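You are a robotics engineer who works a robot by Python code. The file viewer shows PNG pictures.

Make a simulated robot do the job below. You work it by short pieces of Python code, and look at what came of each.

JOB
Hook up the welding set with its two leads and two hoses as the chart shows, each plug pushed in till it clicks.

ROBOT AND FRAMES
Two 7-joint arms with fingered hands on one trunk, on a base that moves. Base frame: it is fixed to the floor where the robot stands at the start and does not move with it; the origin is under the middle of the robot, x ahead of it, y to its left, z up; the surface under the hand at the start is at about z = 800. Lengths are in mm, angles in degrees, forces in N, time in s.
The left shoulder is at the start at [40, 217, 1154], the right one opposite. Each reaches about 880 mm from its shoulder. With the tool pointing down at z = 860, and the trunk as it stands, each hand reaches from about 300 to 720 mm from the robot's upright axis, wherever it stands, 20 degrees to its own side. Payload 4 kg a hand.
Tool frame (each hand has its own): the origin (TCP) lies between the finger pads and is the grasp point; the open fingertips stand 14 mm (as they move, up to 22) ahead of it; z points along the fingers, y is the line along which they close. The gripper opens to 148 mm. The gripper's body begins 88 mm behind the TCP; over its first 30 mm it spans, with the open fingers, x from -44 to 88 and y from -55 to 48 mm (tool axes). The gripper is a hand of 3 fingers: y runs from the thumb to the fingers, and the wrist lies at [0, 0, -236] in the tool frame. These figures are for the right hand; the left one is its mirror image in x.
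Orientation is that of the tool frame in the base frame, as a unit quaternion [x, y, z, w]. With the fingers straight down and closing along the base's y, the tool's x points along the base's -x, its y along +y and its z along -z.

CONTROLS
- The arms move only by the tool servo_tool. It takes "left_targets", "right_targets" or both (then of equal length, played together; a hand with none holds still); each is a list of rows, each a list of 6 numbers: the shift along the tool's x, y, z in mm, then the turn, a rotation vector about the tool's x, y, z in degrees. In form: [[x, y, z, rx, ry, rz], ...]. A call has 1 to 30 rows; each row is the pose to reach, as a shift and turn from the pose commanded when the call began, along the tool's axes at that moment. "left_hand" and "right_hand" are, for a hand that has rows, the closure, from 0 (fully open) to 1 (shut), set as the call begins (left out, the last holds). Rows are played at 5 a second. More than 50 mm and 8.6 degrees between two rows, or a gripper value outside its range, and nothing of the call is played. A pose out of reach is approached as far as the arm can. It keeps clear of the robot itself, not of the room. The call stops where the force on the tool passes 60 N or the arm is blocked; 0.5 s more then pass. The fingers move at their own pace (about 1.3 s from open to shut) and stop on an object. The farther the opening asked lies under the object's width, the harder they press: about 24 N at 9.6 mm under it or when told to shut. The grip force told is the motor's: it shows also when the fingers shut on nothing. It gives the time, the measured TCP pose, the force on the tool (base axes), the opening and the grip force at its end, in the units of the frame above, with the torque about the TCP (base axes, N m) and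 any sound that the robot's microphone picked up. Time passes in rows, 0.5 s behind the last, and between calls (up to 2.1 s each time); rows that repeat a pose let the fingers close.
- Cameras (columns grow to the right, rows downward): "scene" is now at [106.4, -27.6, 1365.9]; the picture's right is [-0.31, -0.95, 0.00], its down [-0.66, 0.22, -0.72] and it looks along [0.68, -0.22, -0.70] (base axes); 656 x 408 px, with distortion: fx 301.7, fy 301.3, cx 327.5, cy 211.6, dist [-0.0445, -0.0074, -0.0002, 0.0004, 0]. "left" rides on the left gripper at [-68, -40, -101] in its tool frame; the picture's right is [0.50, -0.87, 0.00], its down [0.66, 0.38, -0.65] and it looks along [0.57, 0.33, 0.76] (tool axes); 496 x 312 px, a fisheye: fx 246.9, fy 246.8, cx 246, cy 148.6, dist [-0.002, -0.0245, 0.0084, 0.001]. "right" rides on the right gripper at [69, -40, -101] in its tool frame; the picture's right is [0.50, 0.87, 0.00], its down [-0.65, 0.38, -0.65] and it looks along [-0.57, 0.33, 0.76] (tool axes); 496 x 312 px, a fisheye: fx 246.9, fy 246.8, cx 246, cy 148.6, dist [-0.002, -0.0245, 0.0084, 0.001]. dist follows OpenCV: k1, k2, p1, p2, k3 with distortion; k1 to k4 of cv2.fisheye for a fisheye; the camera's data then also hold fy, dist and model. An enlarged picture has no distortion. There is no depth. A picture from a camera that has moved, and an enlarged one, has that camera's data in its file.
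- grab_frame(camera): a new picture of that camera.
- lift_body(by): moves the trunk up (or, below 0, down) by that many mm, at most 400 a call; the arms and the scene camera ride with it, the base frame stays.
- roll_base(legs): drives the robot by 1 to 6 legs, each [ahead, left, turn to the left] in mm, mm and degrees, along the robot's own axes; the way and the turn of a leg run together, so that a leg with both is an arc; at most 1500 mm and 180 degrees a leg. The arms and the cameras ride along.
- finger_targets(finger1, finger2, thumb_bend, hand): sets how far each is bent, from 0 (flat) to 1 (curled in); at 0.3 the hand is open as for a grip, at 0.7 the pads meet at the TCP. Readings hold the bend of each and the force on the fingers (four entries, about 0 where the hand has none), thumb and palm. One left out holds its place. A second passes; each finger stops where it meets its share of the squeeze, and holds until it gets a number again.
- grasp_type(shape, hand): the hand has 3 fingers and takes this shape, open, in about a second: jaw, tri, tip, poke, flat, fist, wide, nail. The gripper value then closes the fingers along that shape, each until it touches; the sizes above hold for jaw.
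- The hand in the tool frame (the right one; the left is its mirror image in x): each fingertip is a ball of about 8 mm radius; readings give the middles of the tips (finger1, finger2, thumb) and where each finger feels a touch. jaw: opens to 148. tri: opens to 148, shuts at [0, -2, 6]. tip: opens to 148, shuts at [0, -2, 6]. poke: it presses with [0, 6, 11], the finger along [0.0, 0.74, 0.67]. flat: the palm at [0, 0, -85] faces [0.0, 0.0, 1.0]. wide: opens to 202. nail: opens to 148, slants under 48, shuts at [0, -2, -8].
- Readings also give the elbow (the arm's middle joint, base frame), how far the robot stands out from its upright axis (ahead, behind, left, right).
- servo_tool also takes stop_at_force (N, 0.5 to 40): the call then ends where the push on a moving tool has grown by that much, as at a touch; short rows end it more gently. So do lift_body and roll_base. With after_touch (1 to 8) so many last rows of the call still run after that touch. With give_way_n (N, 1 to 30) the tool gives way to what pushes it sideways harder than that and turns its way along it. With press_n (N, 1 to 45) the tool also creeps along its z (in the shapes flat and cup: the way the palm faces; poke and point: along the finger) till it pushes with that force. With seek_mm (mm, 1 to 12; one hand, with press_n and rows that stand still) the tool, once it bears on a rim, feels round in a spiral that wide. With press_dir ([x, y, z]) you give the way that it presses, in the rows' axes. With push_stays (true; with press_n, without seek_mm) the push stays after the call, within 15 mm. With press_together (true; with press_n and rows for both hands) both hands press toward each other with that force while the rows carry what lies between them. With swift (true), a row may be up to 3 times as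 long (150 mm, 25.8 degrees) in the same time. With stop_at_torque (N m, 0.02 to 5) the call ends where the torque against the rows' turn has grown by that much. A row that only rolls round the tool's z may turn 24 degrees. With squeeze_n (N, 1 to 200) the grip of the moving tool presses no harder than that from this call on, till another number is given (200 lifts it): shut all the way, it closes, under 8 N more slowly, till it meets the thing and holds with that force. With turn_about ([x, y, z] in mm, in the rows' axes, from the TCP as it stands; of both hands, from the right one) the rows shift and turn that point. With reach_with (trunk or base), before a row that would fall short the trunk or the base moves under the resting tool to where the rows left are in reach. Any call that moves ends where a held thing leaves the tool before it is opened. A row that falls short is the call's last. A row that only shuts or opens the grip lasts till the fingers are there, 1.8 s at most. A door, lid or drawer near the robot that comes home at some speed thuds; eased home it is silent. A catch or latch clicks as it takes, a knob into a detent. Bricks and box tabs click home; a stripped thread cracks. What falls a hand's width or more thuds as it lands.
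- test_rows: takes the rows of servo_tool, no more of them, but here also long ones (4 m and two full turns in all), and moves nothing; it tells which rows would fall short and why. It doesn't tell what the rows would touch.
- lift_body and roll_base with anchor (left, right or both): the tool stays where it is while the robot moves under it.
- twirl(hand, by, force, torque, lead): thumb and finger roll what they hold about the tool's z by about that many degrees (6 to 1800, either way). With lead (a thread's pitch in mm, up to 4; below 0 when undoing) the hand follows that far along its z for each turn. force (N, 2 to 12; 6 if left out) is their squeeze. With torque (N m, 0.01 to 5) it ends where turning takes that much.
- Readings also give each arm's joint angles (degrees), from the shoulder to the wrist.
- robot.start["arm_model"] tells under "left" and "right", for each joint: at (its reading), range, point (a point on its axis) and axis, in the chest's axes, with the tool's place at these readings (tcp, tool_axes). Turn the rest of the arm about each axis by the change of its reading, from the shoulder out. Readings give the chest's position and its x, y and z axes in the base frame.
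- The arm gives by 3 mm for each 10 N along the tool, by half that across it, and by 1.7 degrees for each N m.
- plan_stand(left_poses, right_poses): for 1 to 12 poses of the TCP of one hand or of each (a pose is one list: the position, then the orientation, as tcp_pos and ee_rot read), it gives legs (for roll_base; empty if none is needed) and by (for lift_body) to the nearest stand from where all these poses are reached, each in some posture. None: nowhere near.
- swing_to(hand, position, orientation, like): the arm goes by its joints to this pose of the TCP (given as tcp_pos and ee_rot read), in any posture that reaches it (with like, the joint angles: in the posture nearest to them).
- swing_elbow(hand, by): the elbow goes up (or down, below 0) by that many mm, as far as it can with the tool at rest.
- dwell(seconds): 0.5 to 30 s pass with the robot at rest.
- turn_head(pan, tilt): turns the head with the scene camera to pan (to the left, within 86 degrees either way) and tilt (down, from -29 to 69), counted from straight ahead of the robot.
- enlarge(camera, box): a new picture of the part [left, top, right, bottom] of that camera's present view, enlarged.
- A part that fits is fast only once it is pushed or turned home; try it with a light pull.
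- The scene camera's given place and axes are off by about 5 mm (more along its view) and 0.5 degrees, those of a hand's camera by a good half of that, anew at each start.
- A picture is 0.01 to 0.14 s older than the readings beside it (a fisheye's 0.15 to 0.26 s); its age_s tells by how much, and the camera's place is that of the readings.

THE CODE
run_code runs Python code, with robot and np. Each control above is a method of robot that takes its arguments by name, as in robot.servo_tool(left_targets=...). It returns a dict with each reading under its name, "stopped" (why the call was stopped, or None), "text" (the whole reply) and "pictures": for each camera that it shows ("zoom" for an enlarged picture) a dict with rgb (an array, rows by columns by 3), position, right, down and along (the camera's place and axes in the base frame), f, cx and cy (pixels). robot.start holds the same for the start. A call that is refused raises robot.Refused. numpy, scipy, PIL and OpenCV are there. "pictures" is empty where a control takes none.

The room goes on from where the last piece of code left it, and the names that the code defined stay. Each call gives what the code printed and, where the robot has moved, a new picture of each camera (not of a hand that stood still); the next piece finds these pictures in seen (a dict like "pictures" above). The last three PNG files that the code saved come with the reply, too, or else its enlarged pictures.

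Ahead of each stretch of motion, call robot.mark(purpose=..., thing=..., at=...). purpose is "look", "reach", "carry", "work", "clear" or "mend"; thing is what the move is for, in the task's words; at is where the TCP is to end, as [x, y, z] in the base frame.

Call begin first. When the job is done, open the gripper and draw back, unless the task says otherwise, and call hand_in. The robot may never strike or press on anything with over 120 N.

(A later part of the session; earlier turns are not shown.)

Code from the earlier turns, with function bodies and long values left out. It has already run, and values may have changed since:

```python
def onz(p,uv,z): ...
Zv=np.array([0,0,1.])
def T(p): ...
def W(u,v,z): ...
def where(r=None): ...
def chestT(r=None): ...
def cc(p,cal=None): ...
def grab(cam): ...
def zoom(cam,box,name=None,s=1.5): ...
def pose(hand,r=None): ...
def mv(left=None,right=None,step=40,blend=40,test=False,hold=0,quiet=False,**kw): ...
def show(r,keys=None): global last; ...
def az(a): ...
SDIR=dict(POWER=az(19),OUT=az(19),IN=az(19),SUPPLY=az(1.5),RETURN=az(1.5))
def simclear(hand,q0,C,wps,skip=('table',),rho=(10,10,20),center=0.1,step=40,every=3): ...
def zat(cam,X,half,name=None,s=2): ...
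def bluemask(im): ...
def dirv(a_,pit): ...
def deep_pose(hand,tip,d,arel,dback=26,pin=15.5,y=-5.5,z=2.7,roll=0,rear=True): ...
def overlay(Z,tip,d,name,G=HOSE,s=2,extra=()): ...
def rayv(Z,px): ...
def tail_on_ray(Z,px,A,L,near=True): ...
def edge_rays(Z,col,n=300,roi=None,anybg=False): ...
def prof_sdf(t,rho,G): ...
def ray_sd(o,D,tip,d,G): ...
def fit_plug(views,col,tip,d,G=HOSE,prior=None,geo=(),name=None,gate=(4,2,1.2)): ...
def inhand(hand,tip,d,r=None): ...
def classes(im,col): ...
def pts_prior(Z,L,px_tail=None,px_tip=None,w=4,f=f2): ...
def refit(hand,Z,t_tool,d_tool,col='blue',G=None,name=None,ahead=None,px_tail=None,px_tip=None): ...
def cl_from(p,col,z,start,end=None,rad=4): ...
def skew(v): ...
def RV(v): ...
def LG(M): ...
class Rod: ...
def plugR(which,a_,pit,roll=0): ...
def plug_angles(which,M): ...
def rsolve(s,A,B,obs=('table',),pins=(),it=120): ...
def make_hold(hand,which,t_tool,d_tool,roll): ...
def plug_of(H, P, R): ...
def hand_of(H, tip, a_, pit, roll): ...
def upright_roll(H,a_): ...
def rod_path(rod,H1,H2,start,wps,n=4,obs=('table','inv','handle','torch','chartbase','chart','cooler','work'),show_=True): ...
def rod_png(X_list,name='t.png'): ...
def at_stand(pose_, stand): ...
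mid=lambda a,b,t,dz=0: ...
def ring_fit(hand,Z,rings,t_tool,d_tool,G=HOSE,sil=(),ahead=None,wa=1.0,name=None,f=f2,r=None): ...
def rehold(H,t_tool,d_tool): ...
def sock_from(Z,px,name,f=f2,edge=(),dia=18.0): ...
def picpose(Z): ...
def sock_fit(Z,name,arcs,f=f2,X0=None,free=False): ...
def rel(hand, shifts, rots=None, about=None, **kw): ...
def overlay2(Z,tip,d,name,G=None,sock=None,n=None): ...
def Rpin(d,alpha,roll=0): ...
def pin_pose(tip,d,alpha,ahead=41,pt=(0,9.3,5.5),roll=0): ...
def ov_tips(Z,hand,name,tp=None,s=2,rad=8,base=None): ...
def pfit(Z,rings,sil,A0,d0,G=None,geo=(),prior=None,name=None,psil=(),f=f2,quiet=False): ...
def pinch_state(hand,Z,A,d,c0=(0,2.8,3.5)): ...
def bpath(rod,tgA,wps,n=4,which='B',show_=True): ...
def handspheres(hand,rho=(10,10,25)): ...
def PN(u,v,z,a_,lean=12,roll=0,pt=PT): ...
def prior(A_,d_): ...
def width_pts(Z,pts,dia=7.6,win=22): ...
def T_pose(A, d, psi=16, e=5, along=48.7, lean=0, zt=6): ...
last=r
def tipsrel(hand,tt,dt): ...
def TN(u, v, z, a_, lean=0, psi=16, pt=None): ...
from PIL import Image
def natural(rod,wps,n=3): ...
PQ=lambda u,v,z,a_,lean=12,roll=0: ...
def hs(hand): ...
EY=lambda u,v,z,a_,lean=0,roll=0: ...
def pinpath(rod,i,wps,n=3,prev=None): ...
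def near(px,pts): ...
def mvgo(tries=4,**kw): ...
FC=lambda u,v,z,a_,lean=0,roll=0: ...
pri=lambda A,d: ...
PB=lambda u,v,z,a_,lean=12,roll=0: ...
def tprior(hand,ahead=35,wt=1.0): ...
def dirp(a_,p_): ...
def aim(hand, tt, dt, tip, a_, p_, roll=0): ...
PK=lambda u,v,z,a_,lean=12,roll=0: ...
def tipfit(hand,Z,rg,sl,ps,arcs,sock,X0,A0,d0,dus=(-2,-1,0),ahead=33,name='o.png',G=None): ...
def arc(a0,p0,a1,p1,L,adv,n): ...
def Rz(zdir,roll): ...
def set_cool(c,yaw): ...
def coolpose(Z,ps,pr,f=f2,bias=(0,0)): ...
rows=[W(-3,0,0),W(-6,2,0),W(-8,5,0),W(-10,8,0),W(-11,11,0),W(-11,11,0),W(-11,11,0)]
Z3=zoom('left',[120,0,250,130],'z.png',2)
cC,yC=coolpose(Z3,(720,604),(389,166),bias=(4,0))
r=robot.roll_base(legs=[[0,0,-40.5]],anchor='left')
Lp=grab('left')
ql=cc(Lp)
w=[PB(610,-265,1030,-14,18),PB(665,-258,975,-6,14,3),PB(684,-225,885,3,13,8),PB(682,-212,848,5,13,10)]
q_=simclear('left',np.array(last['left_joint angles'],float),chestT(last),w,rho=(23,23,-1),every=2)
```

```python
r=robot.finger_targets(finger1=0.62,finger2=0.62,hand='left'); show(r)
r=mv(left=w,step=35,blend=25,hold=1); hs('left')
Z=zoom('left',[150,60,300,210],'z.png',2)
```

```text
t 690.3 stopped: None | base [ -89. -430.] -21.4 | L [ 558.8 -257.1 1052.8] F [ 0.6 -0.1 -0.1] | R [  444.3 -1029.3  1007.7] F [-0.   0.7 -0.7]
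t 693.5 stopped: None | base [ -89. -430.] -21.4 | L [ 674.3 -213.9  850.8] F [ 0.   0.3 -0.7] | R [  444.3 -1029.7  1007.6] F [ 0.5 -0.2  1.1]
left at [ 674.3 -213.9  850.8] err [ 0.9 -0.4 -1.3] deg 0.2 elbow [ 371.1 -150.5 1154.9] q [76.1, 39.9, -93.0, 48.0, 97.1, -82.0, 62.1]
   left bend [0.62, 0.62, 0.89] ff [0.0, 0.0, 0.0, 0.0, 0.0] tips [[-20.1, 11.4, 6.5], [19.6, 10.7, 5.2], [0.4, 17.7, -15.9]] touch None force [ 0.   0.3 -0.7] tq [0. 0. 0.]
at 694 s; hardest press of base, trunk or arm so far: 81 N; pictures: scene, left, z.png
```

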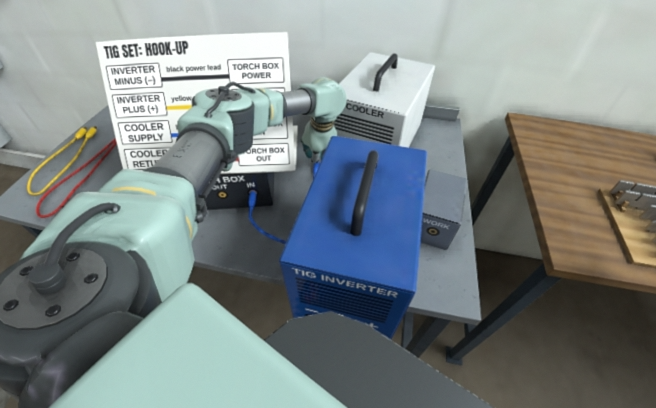

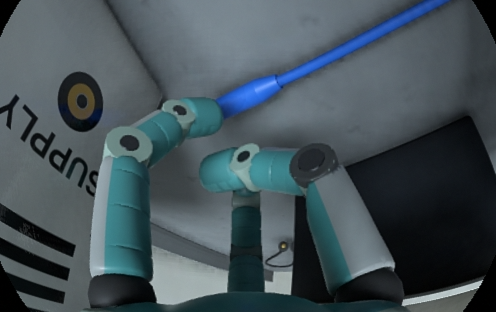

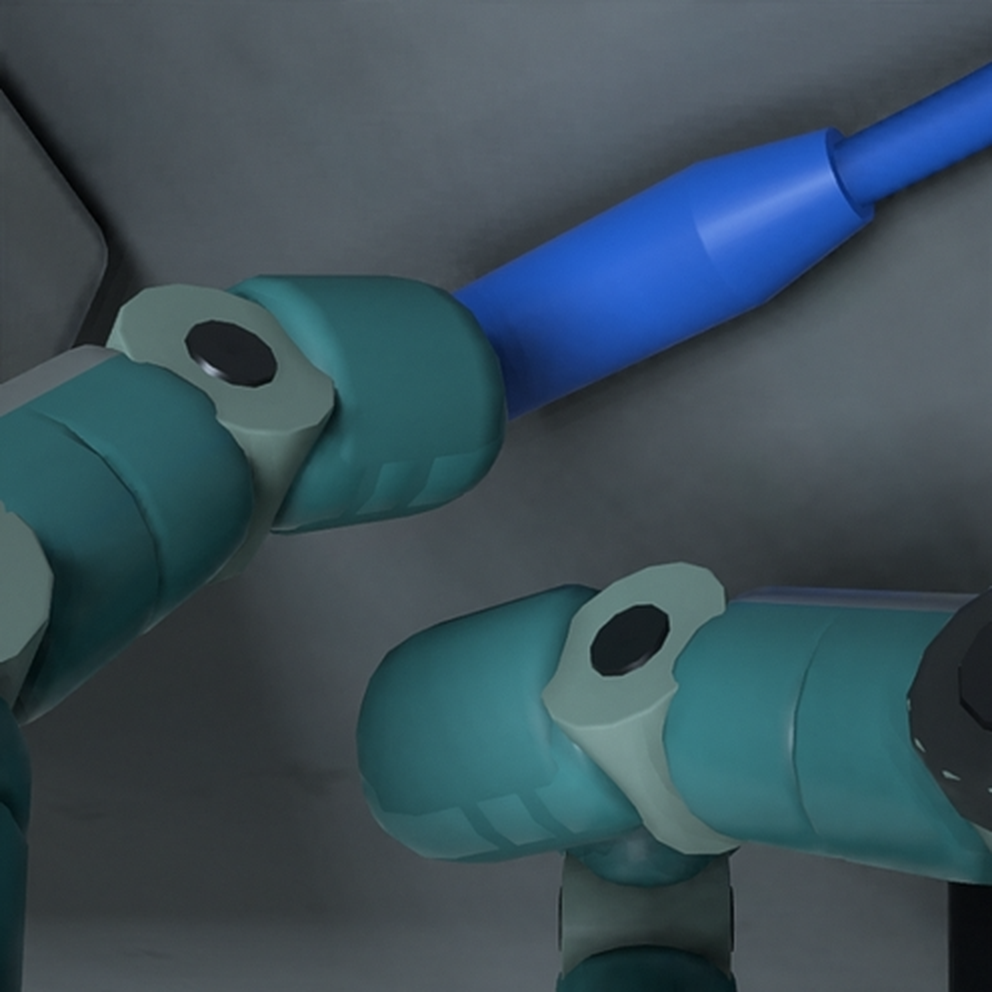

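```python
A,d,g=pfit(Z,{'tail':[(827,135),(830,170),(848,203)],'cone':[(693,212),(705,250)]},[(470,284),(560,233),(670,174),(530,408),(640,358),(750,308)],W(724,-206,812),az(8),prior=pri,name='o.png')
Zk=zoom('left',[42,62,118,138],'k.png',2)
```

```text
pfit rms 0.17 tip [ 720.4 -204.3  811.8] az 7.3 pitch 3.5 {}
at 694 s; hardest press of base, trunk or arm so far: 81 N; pictures: o.png, k.png
```

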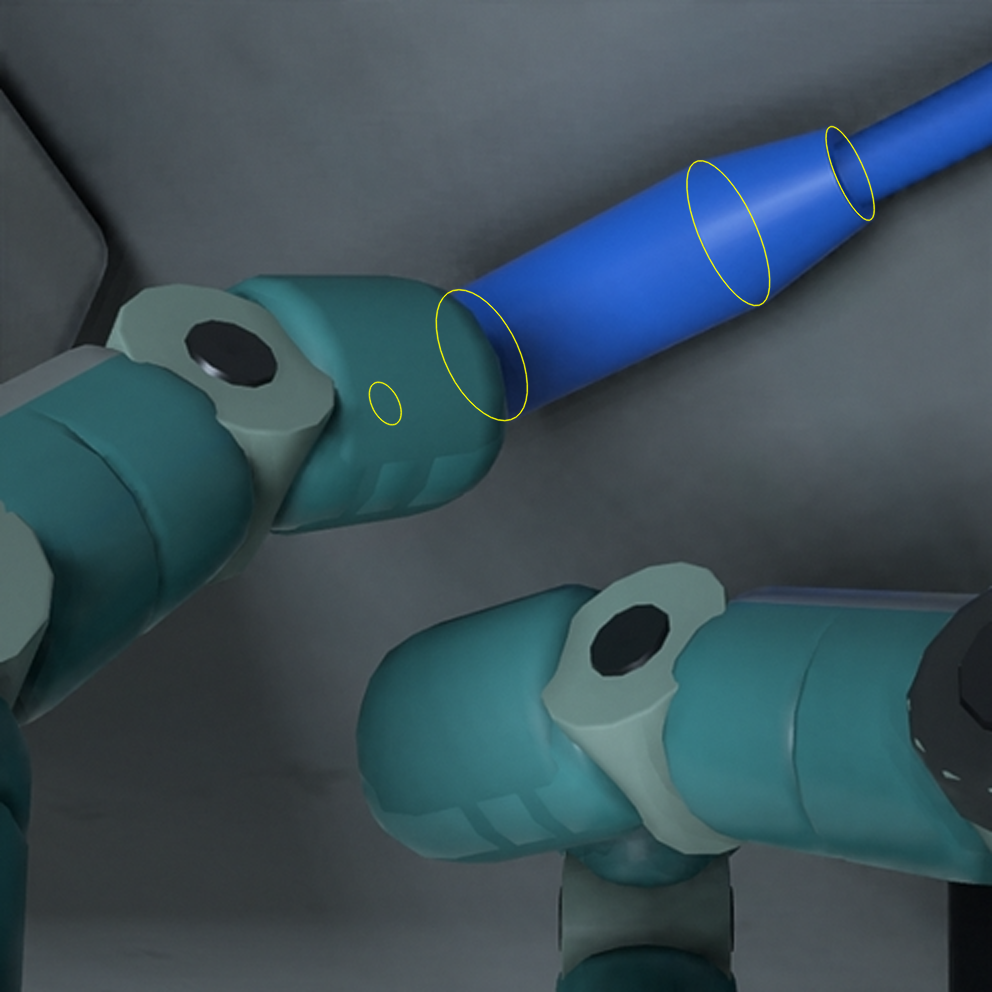

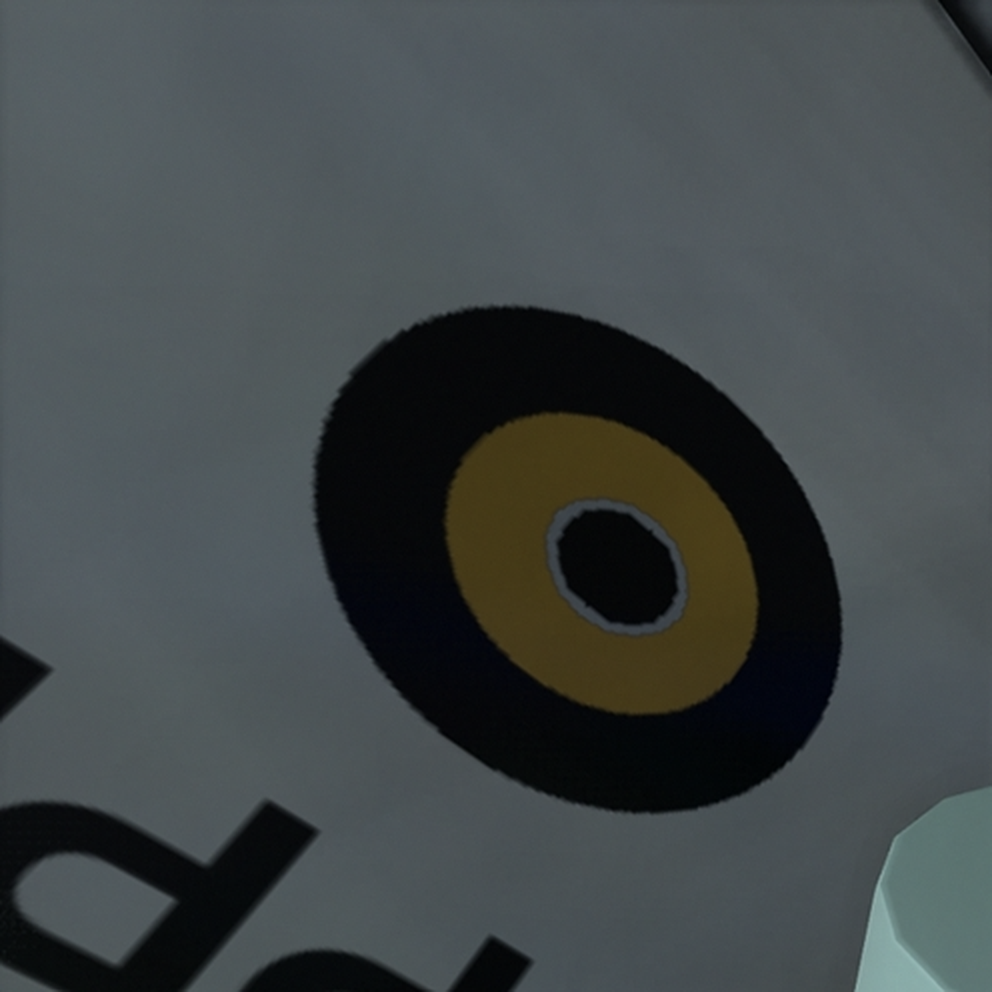

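```python
nS=az(-12.4); lS=np.cross(Zv,nS); SDIR['SUPPLY']=nS; SDIR['RETURN']=nS
Ssup=sock_fit(Zk,'SUPPLY',{30.2:[(314,480),(370,352),(500,306),(640,340),(770,450),(842,630),(800,755),(650,813),(500,772),(370,655)],18:[(445,520),(480,438),(560,412),(690,470),(758,605),(720,690),(640,715),(510,660)]},X0=W(731.5,-282.5,861),free=True)
p0=T(A-d*39); print(p0)
w=[PB(p0[0],p0[1],835,6,13,10),PB(p0[0],p0[1],818,6,13,10),PB(p0[0]+2,p0[1]-25,816,1,12.5,5),PB(p0[0]+3,p0[1]-50,814.5,-4,12,0)]
simclear('left',np.array(last['left_joint angles'],float),chestT(last),w,rho=(23,23,-1),every=0,step=10)
robot.mark(purpose='reach',thing='blue hose plug',at=[float(x) for x in w[-1][0]])
r=mv(left=w,step=10,blend=3,hold=1); hs('left')
Z=zoom('left',[175,80,305,190],'z.png',2)
```

```text
socket [ 729.2 -282.   860.7] rms 0.17
[ 681.8 -209.3  809.4]
worst (7, 'chart', 'fore', 4)
t 696.1 stopped: None | base [ -89. -430.] -21.4 | L [ 674.4 -257.5  818.7] F [0.5 0.1 0.4] | R [  444.4 -1029.5  1007.5] F [-0.5  0.2 -0.6]
left at [ 674.4 -257.5  818.7] err [-1.8  1.1 -0.1] deg 0.4 elbow [ 372.3 -160.1 1138.1] q [72.1, 37.8, -89.6, 43.2, 102.3, -72.1, 44.9]
   left bend [0.62, 0.63, 0.88] ff [0.0, 0.2, 0.1, 0.0, 0.1] tips [[-20.1, 11.4, 6.5], [18.1, 10.4, 3.7], [-0.4, 19.3, -19.4]] touch None force [0.5 0.1 0.4] tq [-21.6  35.1   0. ]
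at 697 s; hardest press of base, trunk or arm so far: 81 N; pictures: scene, left, z.png
```

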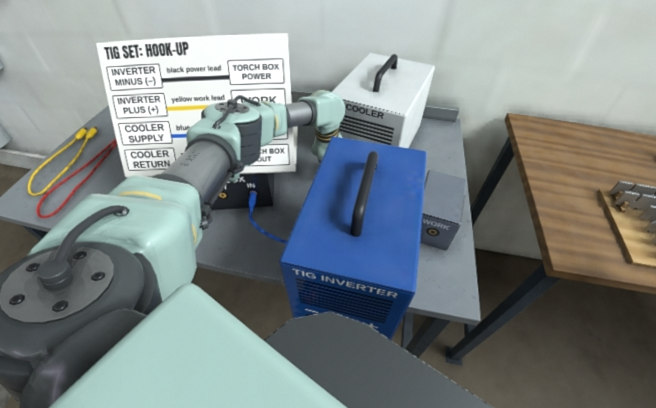

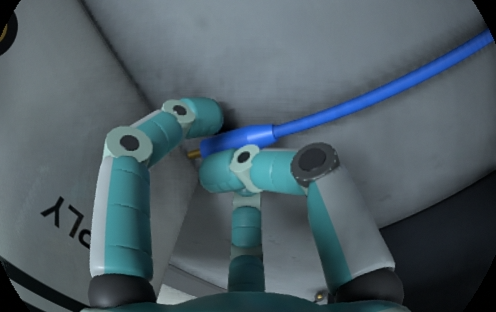

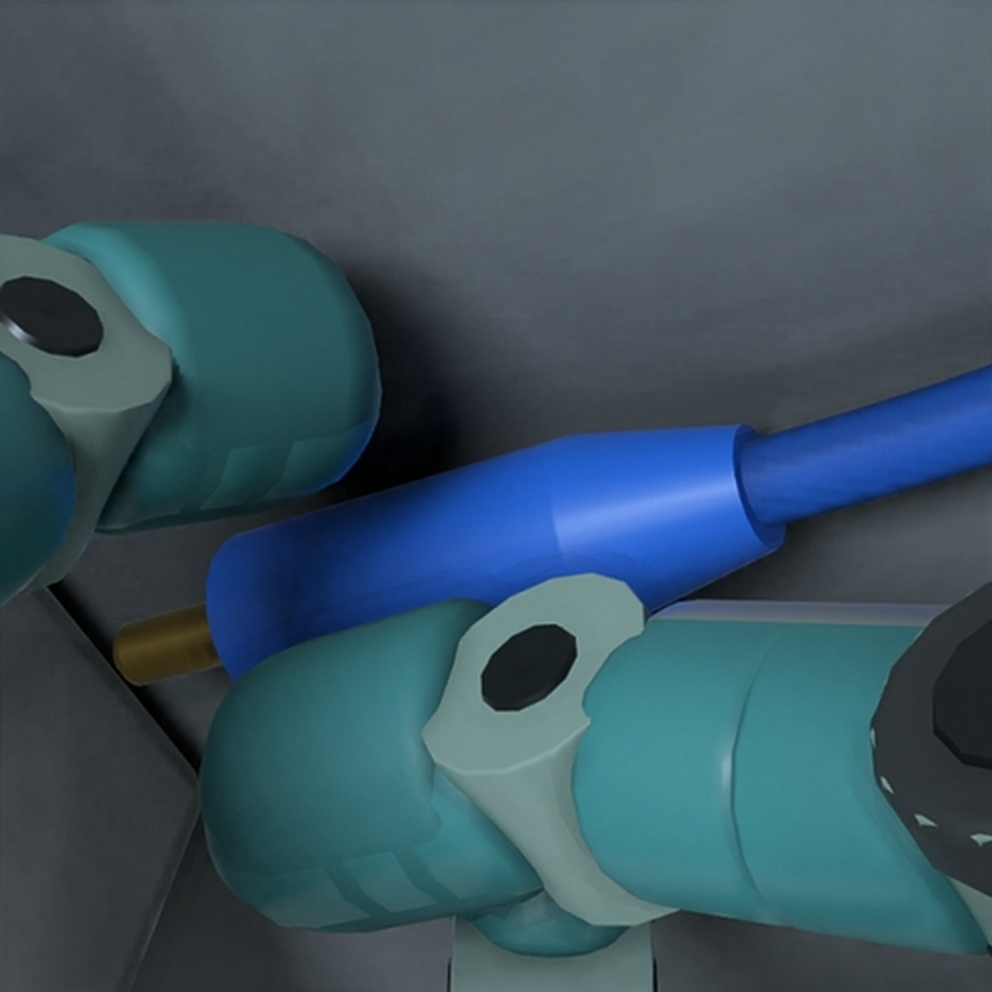

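```python
A,d,g=pfit(Z,{'tip':[(113,650),(118,672),(134,685)],'face':[(215,555),(206,595),(213,645),(230,677)],'tail':[(735,436),(738,480),(755,525),(772,545)]},[(300,514),(420,479),(540,443)],W(722,-254,811),az(-6),prior=pri,psil=[(180,611),(200,671)],name='o.png')
pinch_state('left',Z,A,d,c0=(0,7.5,6))
```

```text
pfit rms 0.10 tip [ 727.4 -256.6  811. ] az -7.1 pitch 2.0 {}
  in hand: tip [ 6.  47.5 18.9] a_rel 10.0 yaw -3.1 ahead 41.2 pivot [ 8.2  6.9 11.7]
at 697 s; hardest press of base, trunk or arm so far: 81 N; pictures: o.png
```

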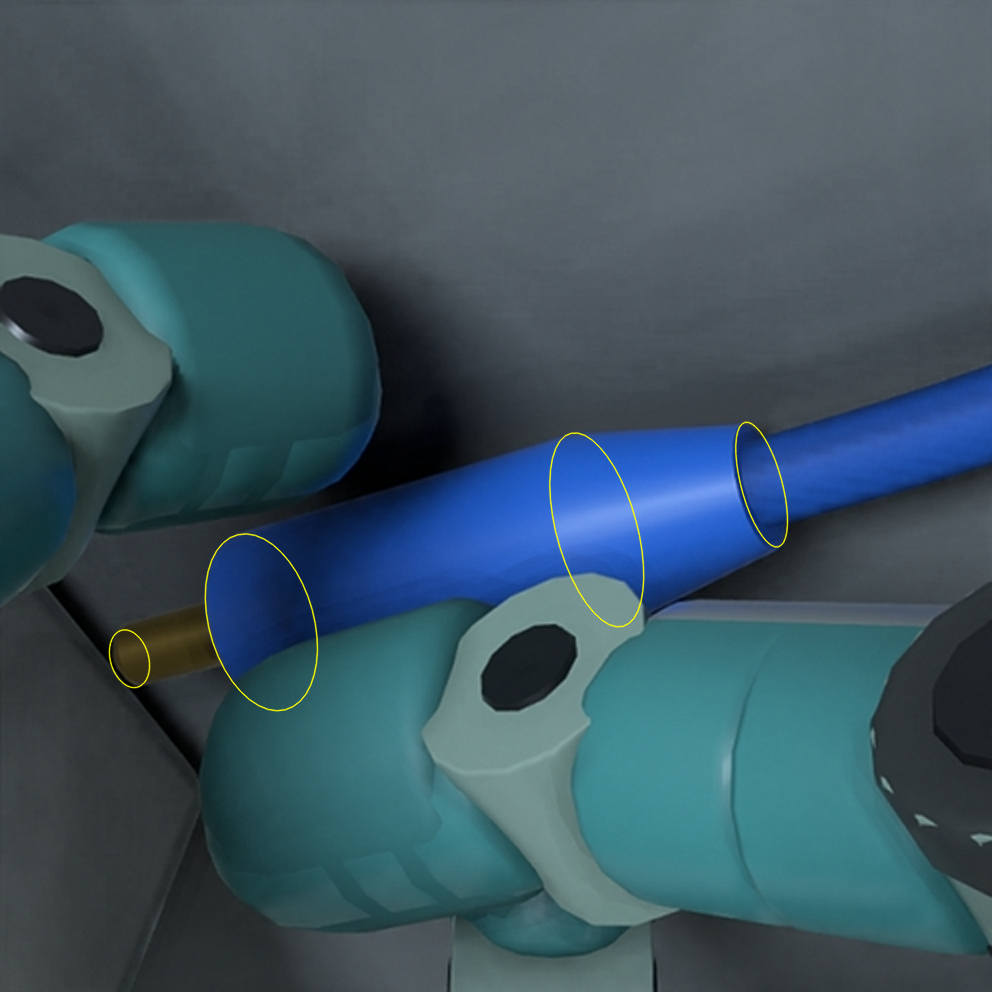

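```python
P,R=pose('left'); pc=T(P+R.apply([0,7.5,6])); tg=PB(pc[0]+3,pc[1]-3,pc[2]-1,-11,17)
simclear('left',np.array(last['left_joint angles'],float),chestT(last),[tg,PB(pc[0]+3,pc[1]-3,pc[2]-4,-11,17)],rho=(23,23,-1),every=0,step=10)
r=mv(left=[tg],step=10,quiet=True)
r=rel('left',[W(0,0,-1.5),W(0,0,-3),W(0,0,-4.5),W(0,0,-6),W(0,0,-7.5)],stop_at_force=2.5)
P,R=pose('left'); print([T(P+R.apply(t)) for t in last['left_fingertips']])
Z=zoom('left',[175,80,305,190],'z.png',2)
```

```text
worst (-4, 'chart', 'fore', 1)
left at [ 677.2 -259.8  816.8] err [-0.1 -0.4 -0.1] deg 0.2 elbow [ 363.7 -134.5 1136. ] q [70.7, 41.9, -89.1, 51.1, 96.9, -65.1, 40.7]
moved [ 0.   0.5 -5. ] | stopped in row 5 (left hand): the force on the tool changed by as much as was asked; the commanded pose now lies on the row's line, as far along as the tool got | heard None | F [-0.5 -0.7  2. ]
   left bend [0.62, 0.62, 0.88] ff [1.8, 0.9, 0.0, 0.0, 0.0] tips [[-21.2, 12.2, 5.9], [19.7, 10.5, 5.3], [-0.1, 19.3, -17.5]] touch [[-22.0, 7.1, 15.1], [19.7, 7.3, 13.9], None] force [-0.5 -0.7  2. ] tq [-29.1 -40.6 -20. ]
[array([ 686.3, -282.6,  809.7]), array([ 692.4, -242.1,  809.9]), array([ 690.2, -262. ,  834.2])]
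at 700 s; hardest press of base, trunk or arm so far: 81 N; pictures: scene, left, z.png
```

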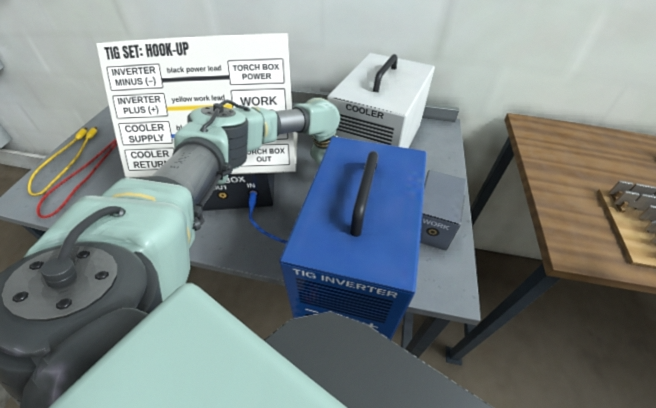

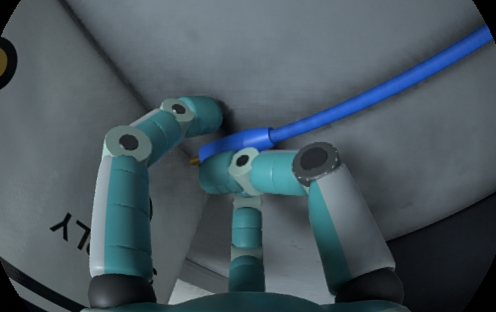

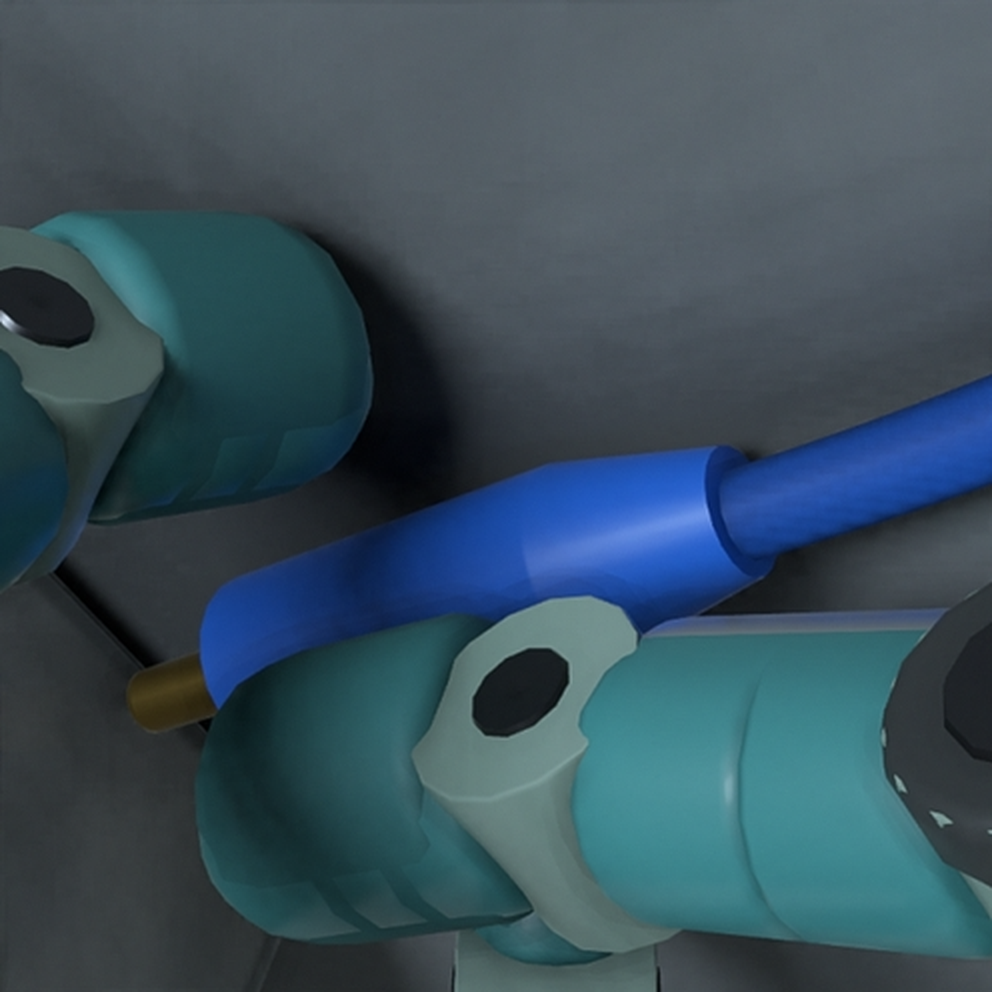

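```python
A,d,g=pfit(Z,{'tip':[(126,695),(131,718),(148,732)],'face':[(212,597),(200,635),(204,680),(215,703)],'tail':[(707,460),(706,500),(725,548),(750,574)]},[(300,553),(420,510),(520,473)],W(727,-258,811),az(-7),prior=pri,psil=[(170,661),(190,722)])
pinch_state('left',Z,A,d,c0=(0,7.5,6))
```

```text
pfit rms 0.08 tip [ 728.6 -262.9  812.1] az -8.2 pitch 3.8 {}
  in hand: tip [ 9.  47.4 15.6] a_rel 13.2 yaw 2.8 ahead 41.5 pivot [7.  7.1 6.1]
at 700 s; hardest press of base, trunk or arm so far: 81 N; pictures: none, as the robot has not moved
```

```python
r=rel('left',[W(1.5,1.2,1.3),W(3.6,1.0,1.3),W(3.6,1.0,1.3)])
r=robot.finger_targets(finger1=0.77,finger2=0.77,hand='left'); show(r); hs('left')
Z=zoom('left',[165,95,305,185],'z.png',2)
```

```text
moved [4.  0.4 0. ] | None | heard None | F [-0.6 -1.1 -0.3]
   left bend [0.62, 0.62, 0.88] ff [0.0, 0.1, 0.0, 0.0, 0.1] tips [[-18.8, 11.4, 5.8], [18.9, 12.1, 6.4], [-0.6, 19.0, -21.8]] touch None force [-0.6 -1.1 -0.3] tq [  7.   44.2 -30. ]
t 702.3 stopped: None | base [ -89. -430.] -21.4 | L [ 681.4 -258.8  811.8] F [-0.1 -1.1  0.3] | R [  444.3 -1029.6  1007.6] F [-0.3  0.3  0.2]
   left bend [0.7, 0.67, 0.93] ff [9.8, 10.4, 0.0, 0.0, 0.1] tips [[-11.5, 1.7, 2.5], [13.5, 4.0, 3.5], [0.1, 19.8, -18.2]] touch [[-5.9, 1.9, 2.8], [9.5, 3.6, 4.1], None] force [-0.1 -1.1  0.3] tq [  9.  -28.6   0. ]
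at 702 s; hardest press of base, trunk or arm so far: 81 N; pictures: scene, left, z.png
```

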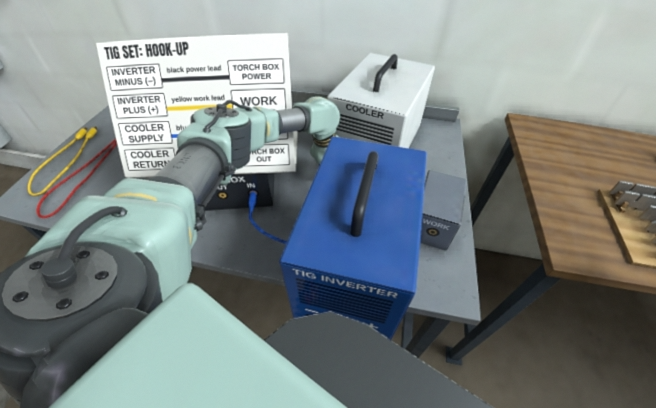

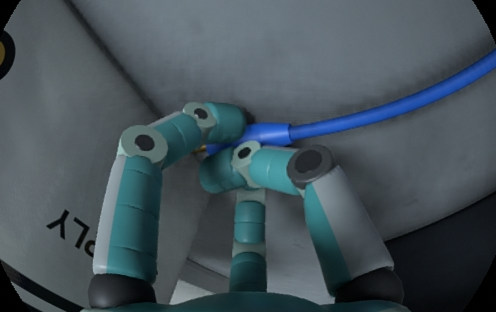

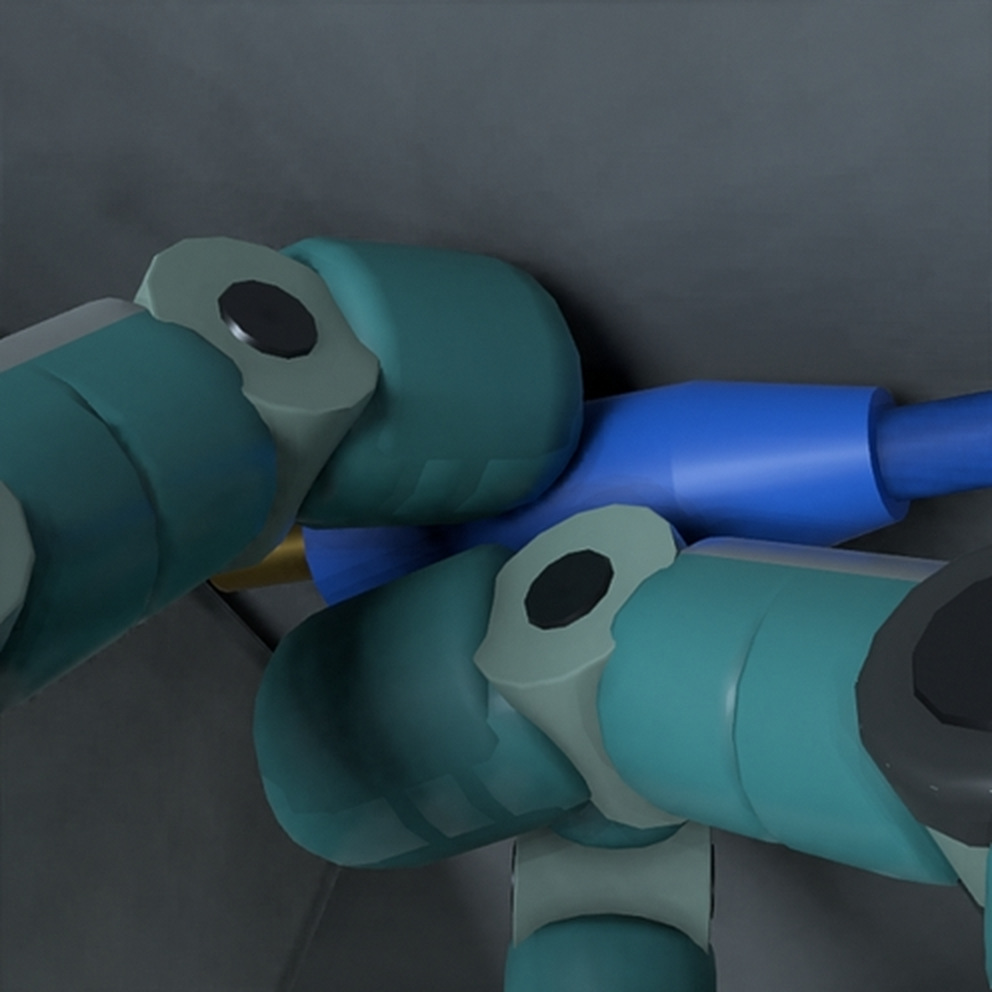

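```python
A,d,g=pfit(Z,{'tip':[(210,580),(222,590)],'face':[(303,535),(310,570),(326,602)],'tail':[(868,400),(868,445),(880,498),(895,519)]},[(600,399),(640,390),(680,382)],W(724,-270,812),az(-15),prior=tprior('left',36),psil=[(255,587),(300,582)],name='o.png')
tt,dt,s_,pvt=pinch_state('left',Z,A,d,c0=np.mean(last['left_touch'][:2],0))
tg=aim('left',tt,dt,Ssup-nS*7,-14,4)
P,R=pose('left'); print(T(tg[0]-P),np.degrees((tg[1]*R.inv()).as_rotvec()).round(1))
simclear('left',np.array(last['left_joint angles'],float),chestT(last),[tg,aim('left',tt,dt,Ssup+nS*10,-13,2)],rho=(13,13,-1),every=1,step=20)
```

```text
pfit rms 0.11 tip [ 720.1 -267.9  812.9] az -16.5 pitch 1.1 {}
  in hand: tip [-1.6 35.9 11.6] a_rel 15.6 yaw -5.5 ahead 34.3 pivot [1.7 3.  2.4]
[  3.9 -14.5  47.8] [-1.3 -2.4  2.4]
0 tcp [ 680. -260.  823.] err 0 q [ 71.  41. -89.  49.  97. -65.  40.] mg 47 elb [ 366. -141. 1135.] [(-1, 'chart', 'fore'), (33, 'cooler', 'finger')]
1 tcp [ 682. -266.  839.] err 0 q [ 72.  42. -89.  52.  96. -66.  44.] mg 50 elb [ 367. -138. 1144.] [(8, 'chart', 'fore'), (29, 'cooler', 'finger')]
2 tcp [ 688. -272.  853.] err 0 q [ 74.  41. -89.  52.  96. -68.  46.] mg 50 elb [ 370. -142. 1150.] [(17, 'chart', 'fore'), (22, 'cooler', 'finger')]
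3 tcp [ 695. -276.  860.] err 0 q [ 75.  39. -89.  48.  98. -69.  45.] mg 46 elb [ 375. -155. 1153.] [(13, 'cooler', 'finger'), (23, 'chart', 'fore')]
4 tcp [ 702. -278.  861.] err 0 q [ 75.  37. -88.  43.  99. -70.  42.] mg 41 elb [ 378. -170. 1152.] [(6, 'cooler', 'finger'), (25, 'chart', 'fore')]
worst (-1, 'chart', 'fore', 0)
at 702 s; hardest press of base, trunk or arm so far: 81 N; pictures: o.png
```

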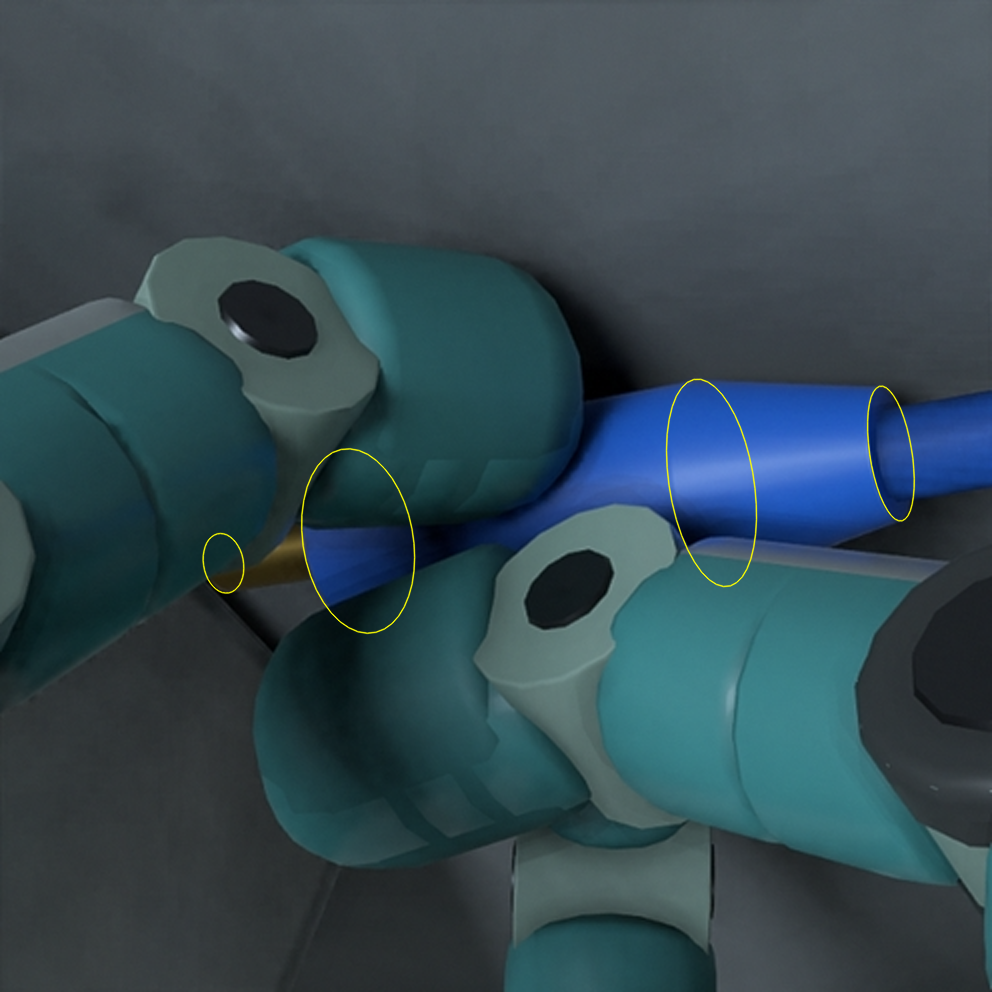

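```python
robot.mark(purpose='carry',thing='blue hose plug',at=[float(x) for x in tg[0]])
r=mvgo(left=[tg],step=8,hold=2); hs('left')
Z=zoom('left',[165,95,305,185],'z.png',2)
```

```text
left at [ 683.5 -273.6  860.1] err [-1.8 -0.3  0.5] deg 0.2 elbow [ 365.4 -126.4 1156.9] q [74.5, 43.6, -89.1, 57.5, 94.3, -68.2, 49.6]
t 704.4 stopped: None | base [ -89. -430.] -21.4 | L [ 683.5 -273.6  860.1] F [ 0.3 -0.4 -0.6] | R [  444.3 -1029.7  1007.5] F [-0.3 -0.3 -0.2]
   left bend [0.7, 0.68, 0.91] ff [9.8, 9.8, 0.1, 0.0, 0.0] tips [[-11.5, 1.7, 2.5], [13.5, 4.0, 3.5], [-0.4, 19.0, -19.3]] touch [[-5.7, 1.8, 2.7], [8.6, 3.9, 4.6], None] force [ 0.3 -0.4 -0.6] tq [-44.2   7.   10. ]
at 704 s; hardest press of base, trunk or arm so far: 81 N; pictures: scene, left, z.png
```

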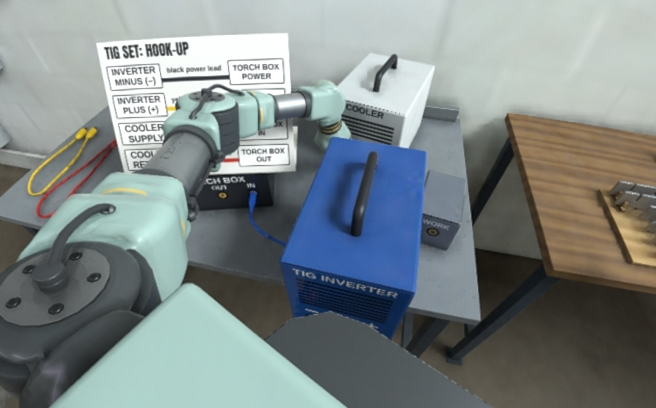

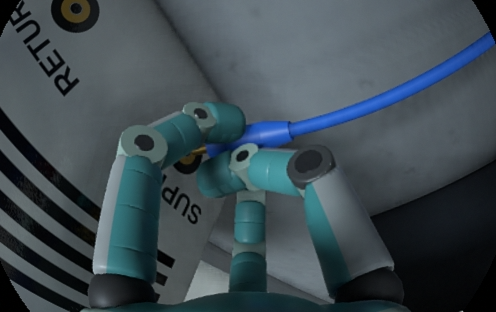

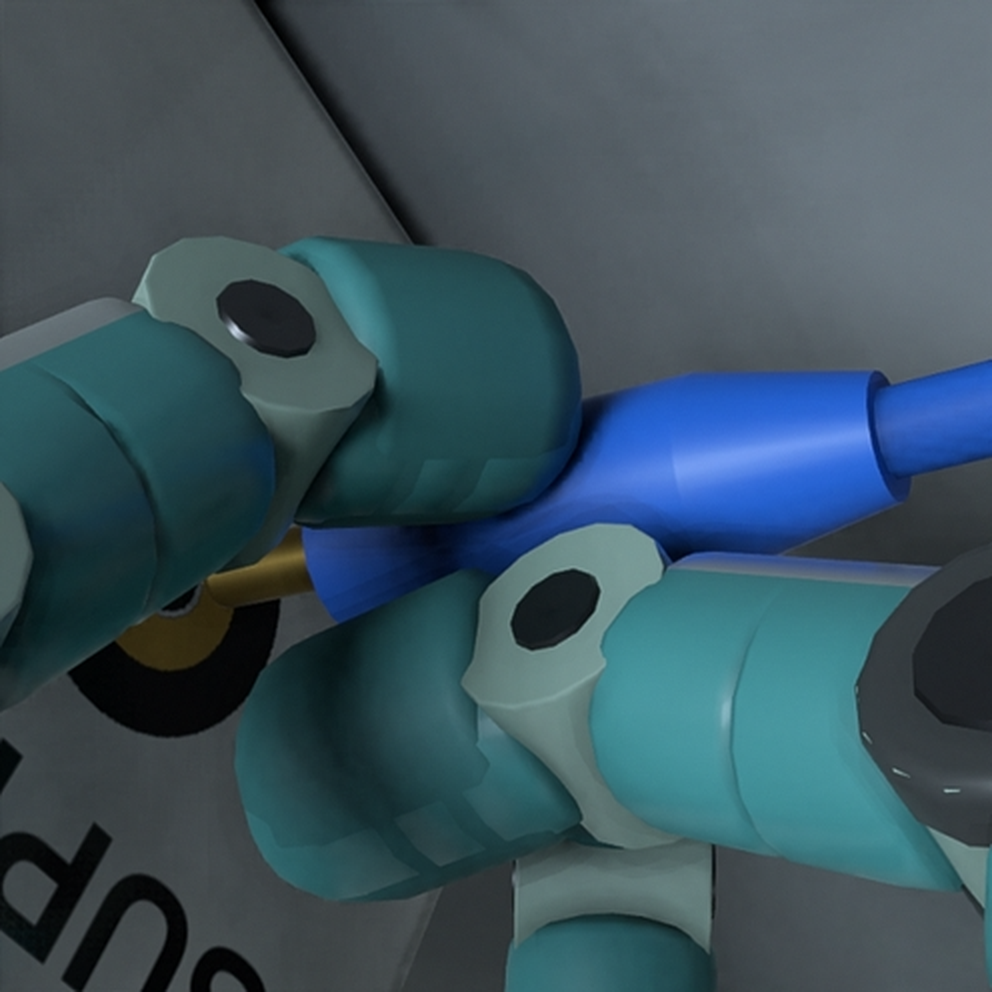

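```python
rg={'tip':[(206,582),(212,597),(225,606)],'face':[(302,535),(309,570),(322,602),(336,621)],'tail':[(867,385),(868,430),(880,478),(896,502)]}; sl=[(600,396),(640,386),(680,375)]; ps=[(260,601),(305,591)]
arcs={30.2:[(68,675),(90,706),(125,729),(170,738),(215,725),(270,660),(280,615)],18:[(116,642),(140,665),(170,671),(205,659),(228,630),(234,612)],8.4:[(160,613),(178,617),(195,606)]}
A,d,st=tipfit('left',Z,rg,sl,ps,arcs,'SUPPLY',Ssup,W(722,-281,861),az(-14),dus=(-3,-2,-1,0,1),ahead=34)
```

```text
pfit rms 0.19 tip [ 722.4 -279.9  863.3] az -12.2 pitch 4.8 {}
  in hand: tip [-1.4 35.4  9.6] a_rel 14.7 yaw -3.6 ahead 33.1 pivot [0.6 3.5 1.2]
  touch mid [1.4 2.9 3.6]
socket [ 729.5 -282.   862.3] rms 0.12
   free: tip-socket (in,left,up) [-7.3  0.5  1. ]
socket [ 725.9 -283.5  864.2] rms 0.19
   tip-socket (in,left,up) [-4.2  2.8 -1. ]
socket [ 727.  -283.1  863.6] rms 0.16
   tip-socket (in,left,up) [-5.1  2.1 -0.4]
socket [ 728.1 -282.6  863. ] rms 0.13
   tip-socket (in,left,up) [-6.1  1.4  0.2]
socket [ 729.2 -282.1  862.4] rms 0.12
   tip-socket (in,left,up) [-7.1  0.7  0.9]
socket [ 730.3 -281.6  861.8] rms 0.13
   tip-socket (in,left,up) [-8.  -0.   1.5]
at 704 s; hardest press of base, trunk or arm so far: 81 N; pictures: o.png
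```

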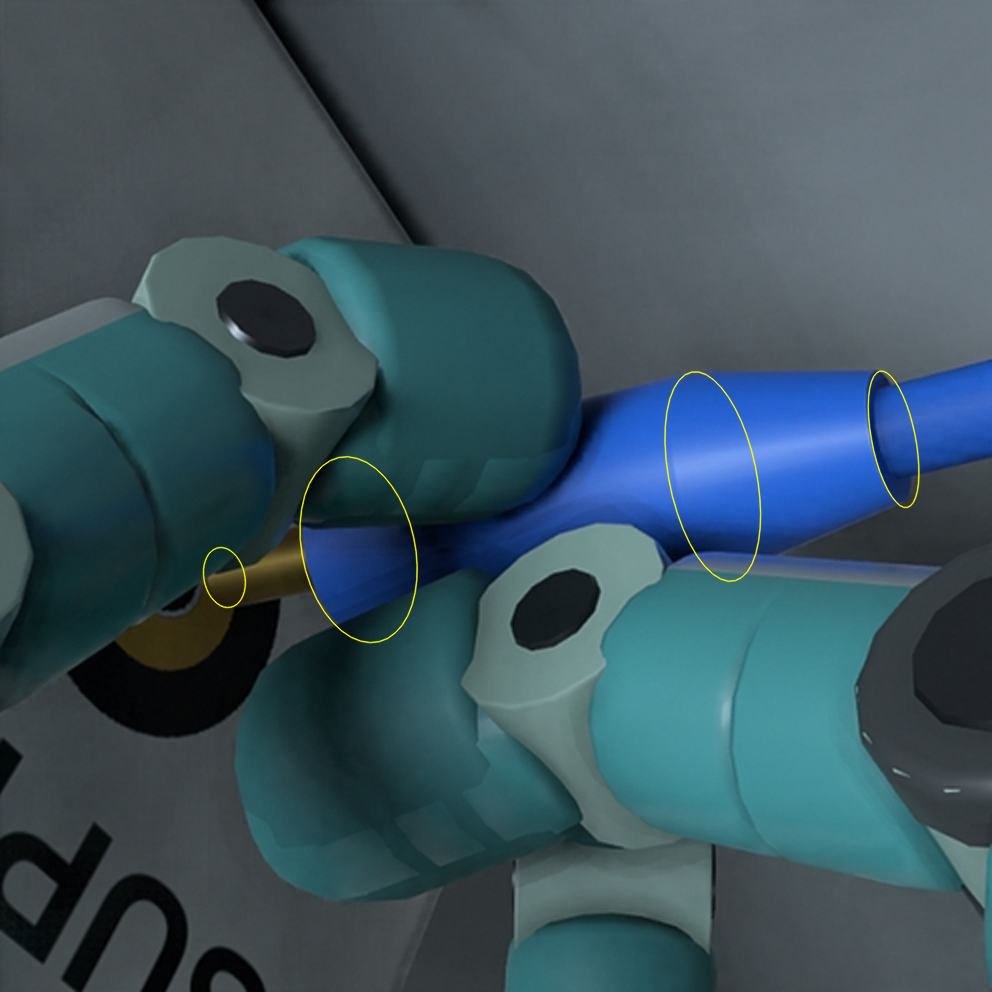

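```python
robot.mark(purpose='work',thing='blue hose plug into COOLER SUPPLY',at=[float(x) for x in pose('left')[0]+nS*16])
c_=-2.1*lS+0.6*Zv
r=rel('left',[c_*.6+nS*.7,c_+nS*1.5]+[c_+nS*s for s in (3,4.5,6,7.5,9,10.5)],stop_at_force=3.5)
Z=zoom('left',[165,95,305,185],'z.png',2)
```

```text
moved [11.2 -3.5  2.2] | None | heard None | F [-1.4 -1.4 -1.7]
   left bend [0.7, 0.68, 0.92] ff [9.8, 9.1, 0.0, 0.0, 0.0] tips [[-11.5, 1.7, 2.5], [14.2, 3.0, 2.1], [-0.4, 19.0, -19.3]] touch [[-6.0, 1.1, 2.9], [8.7, 1.8, 3.5], None] force [-1.4 -1.4 -1.7] tq [  6.5  12.5 -20. ]
at 707 s; hardest press of base, trunk or arm so far: 81 N; pictures: scene, left, z.png
```

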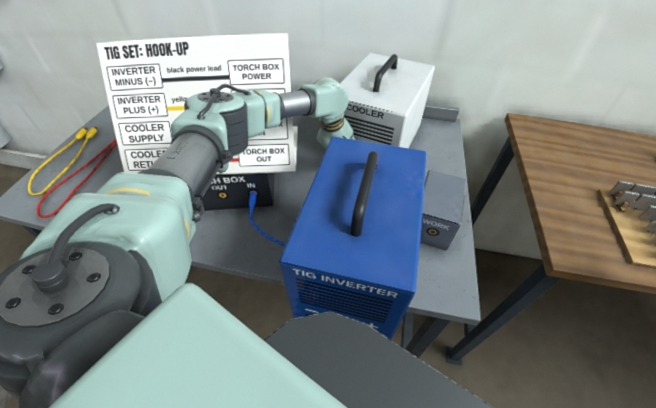

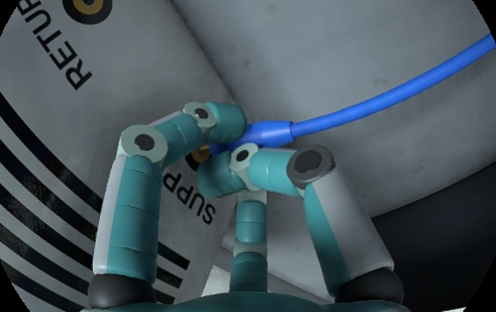

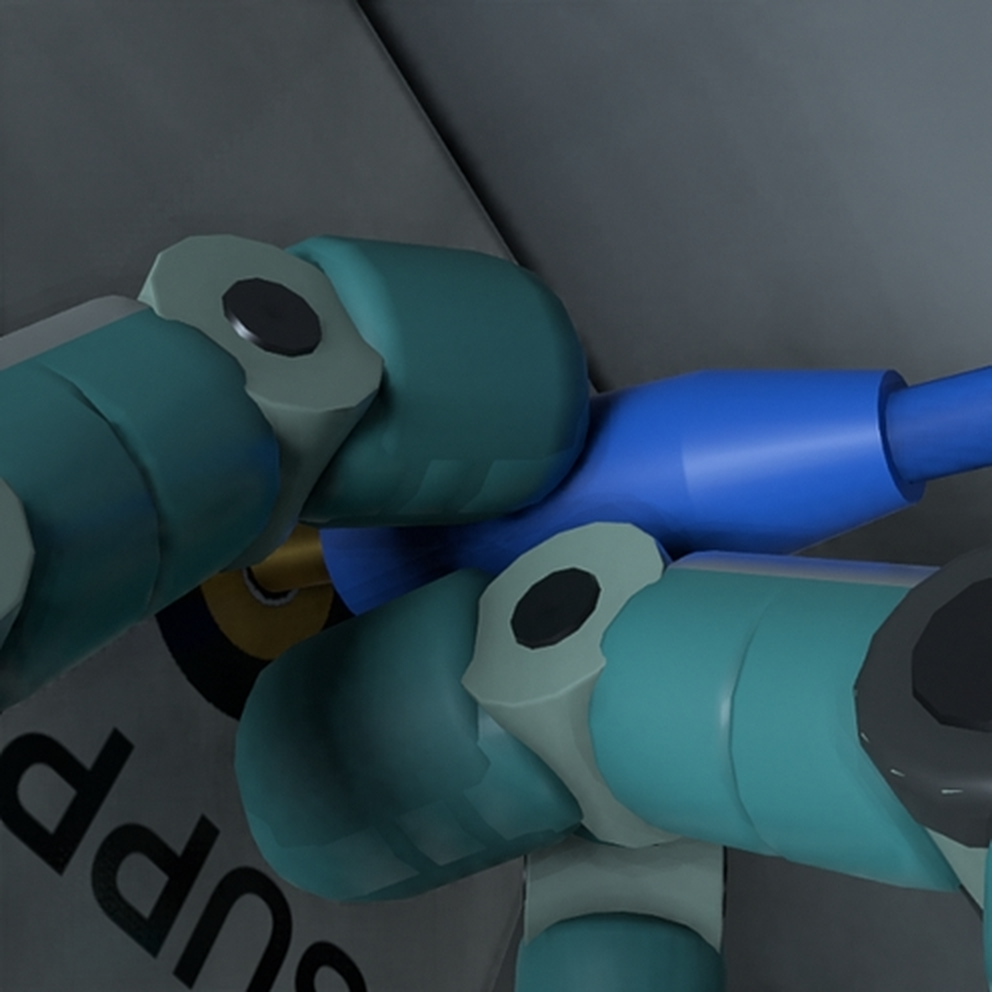

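```python
P,R=pose('left'); pc=P+R.apply([1.4,1.5,3.2]); n=7
rows=[(nS*10.5+Zv*1.2)*t for t in np.arange(1,n+1)/n]; rots=[-lS*3.5*t for t in np.arange(1,n+1)/n]
r=rel('left',rows,rots,about=pc,stop_at_force=7)
Z=zoom('left',[165,95,305,185],'z.png',2)
```

```text
moved [ 8.4 -1.6  0.1] | None | heard None | F [-6.5  0.9 -1.4]
   left bend [0.71, 0.69, 0.93] ff [10.4, 9.9, 0.1, 0.0, 0.0] tips [[-11.3, -1.0, 0.3], [14.0, 0.0, 1.6], [-0.4, 19.0, -19.3]] touch [[-6.7, -0.9, 2.2], [8.8, -1.3, 3.1], None] force [-6.5  0.9 -1.4] tq [ 0.  0. 10.]
at 709 s; hardest press of base, trunk or arm so far: 81 N; pictures: scene, left, z.png
```

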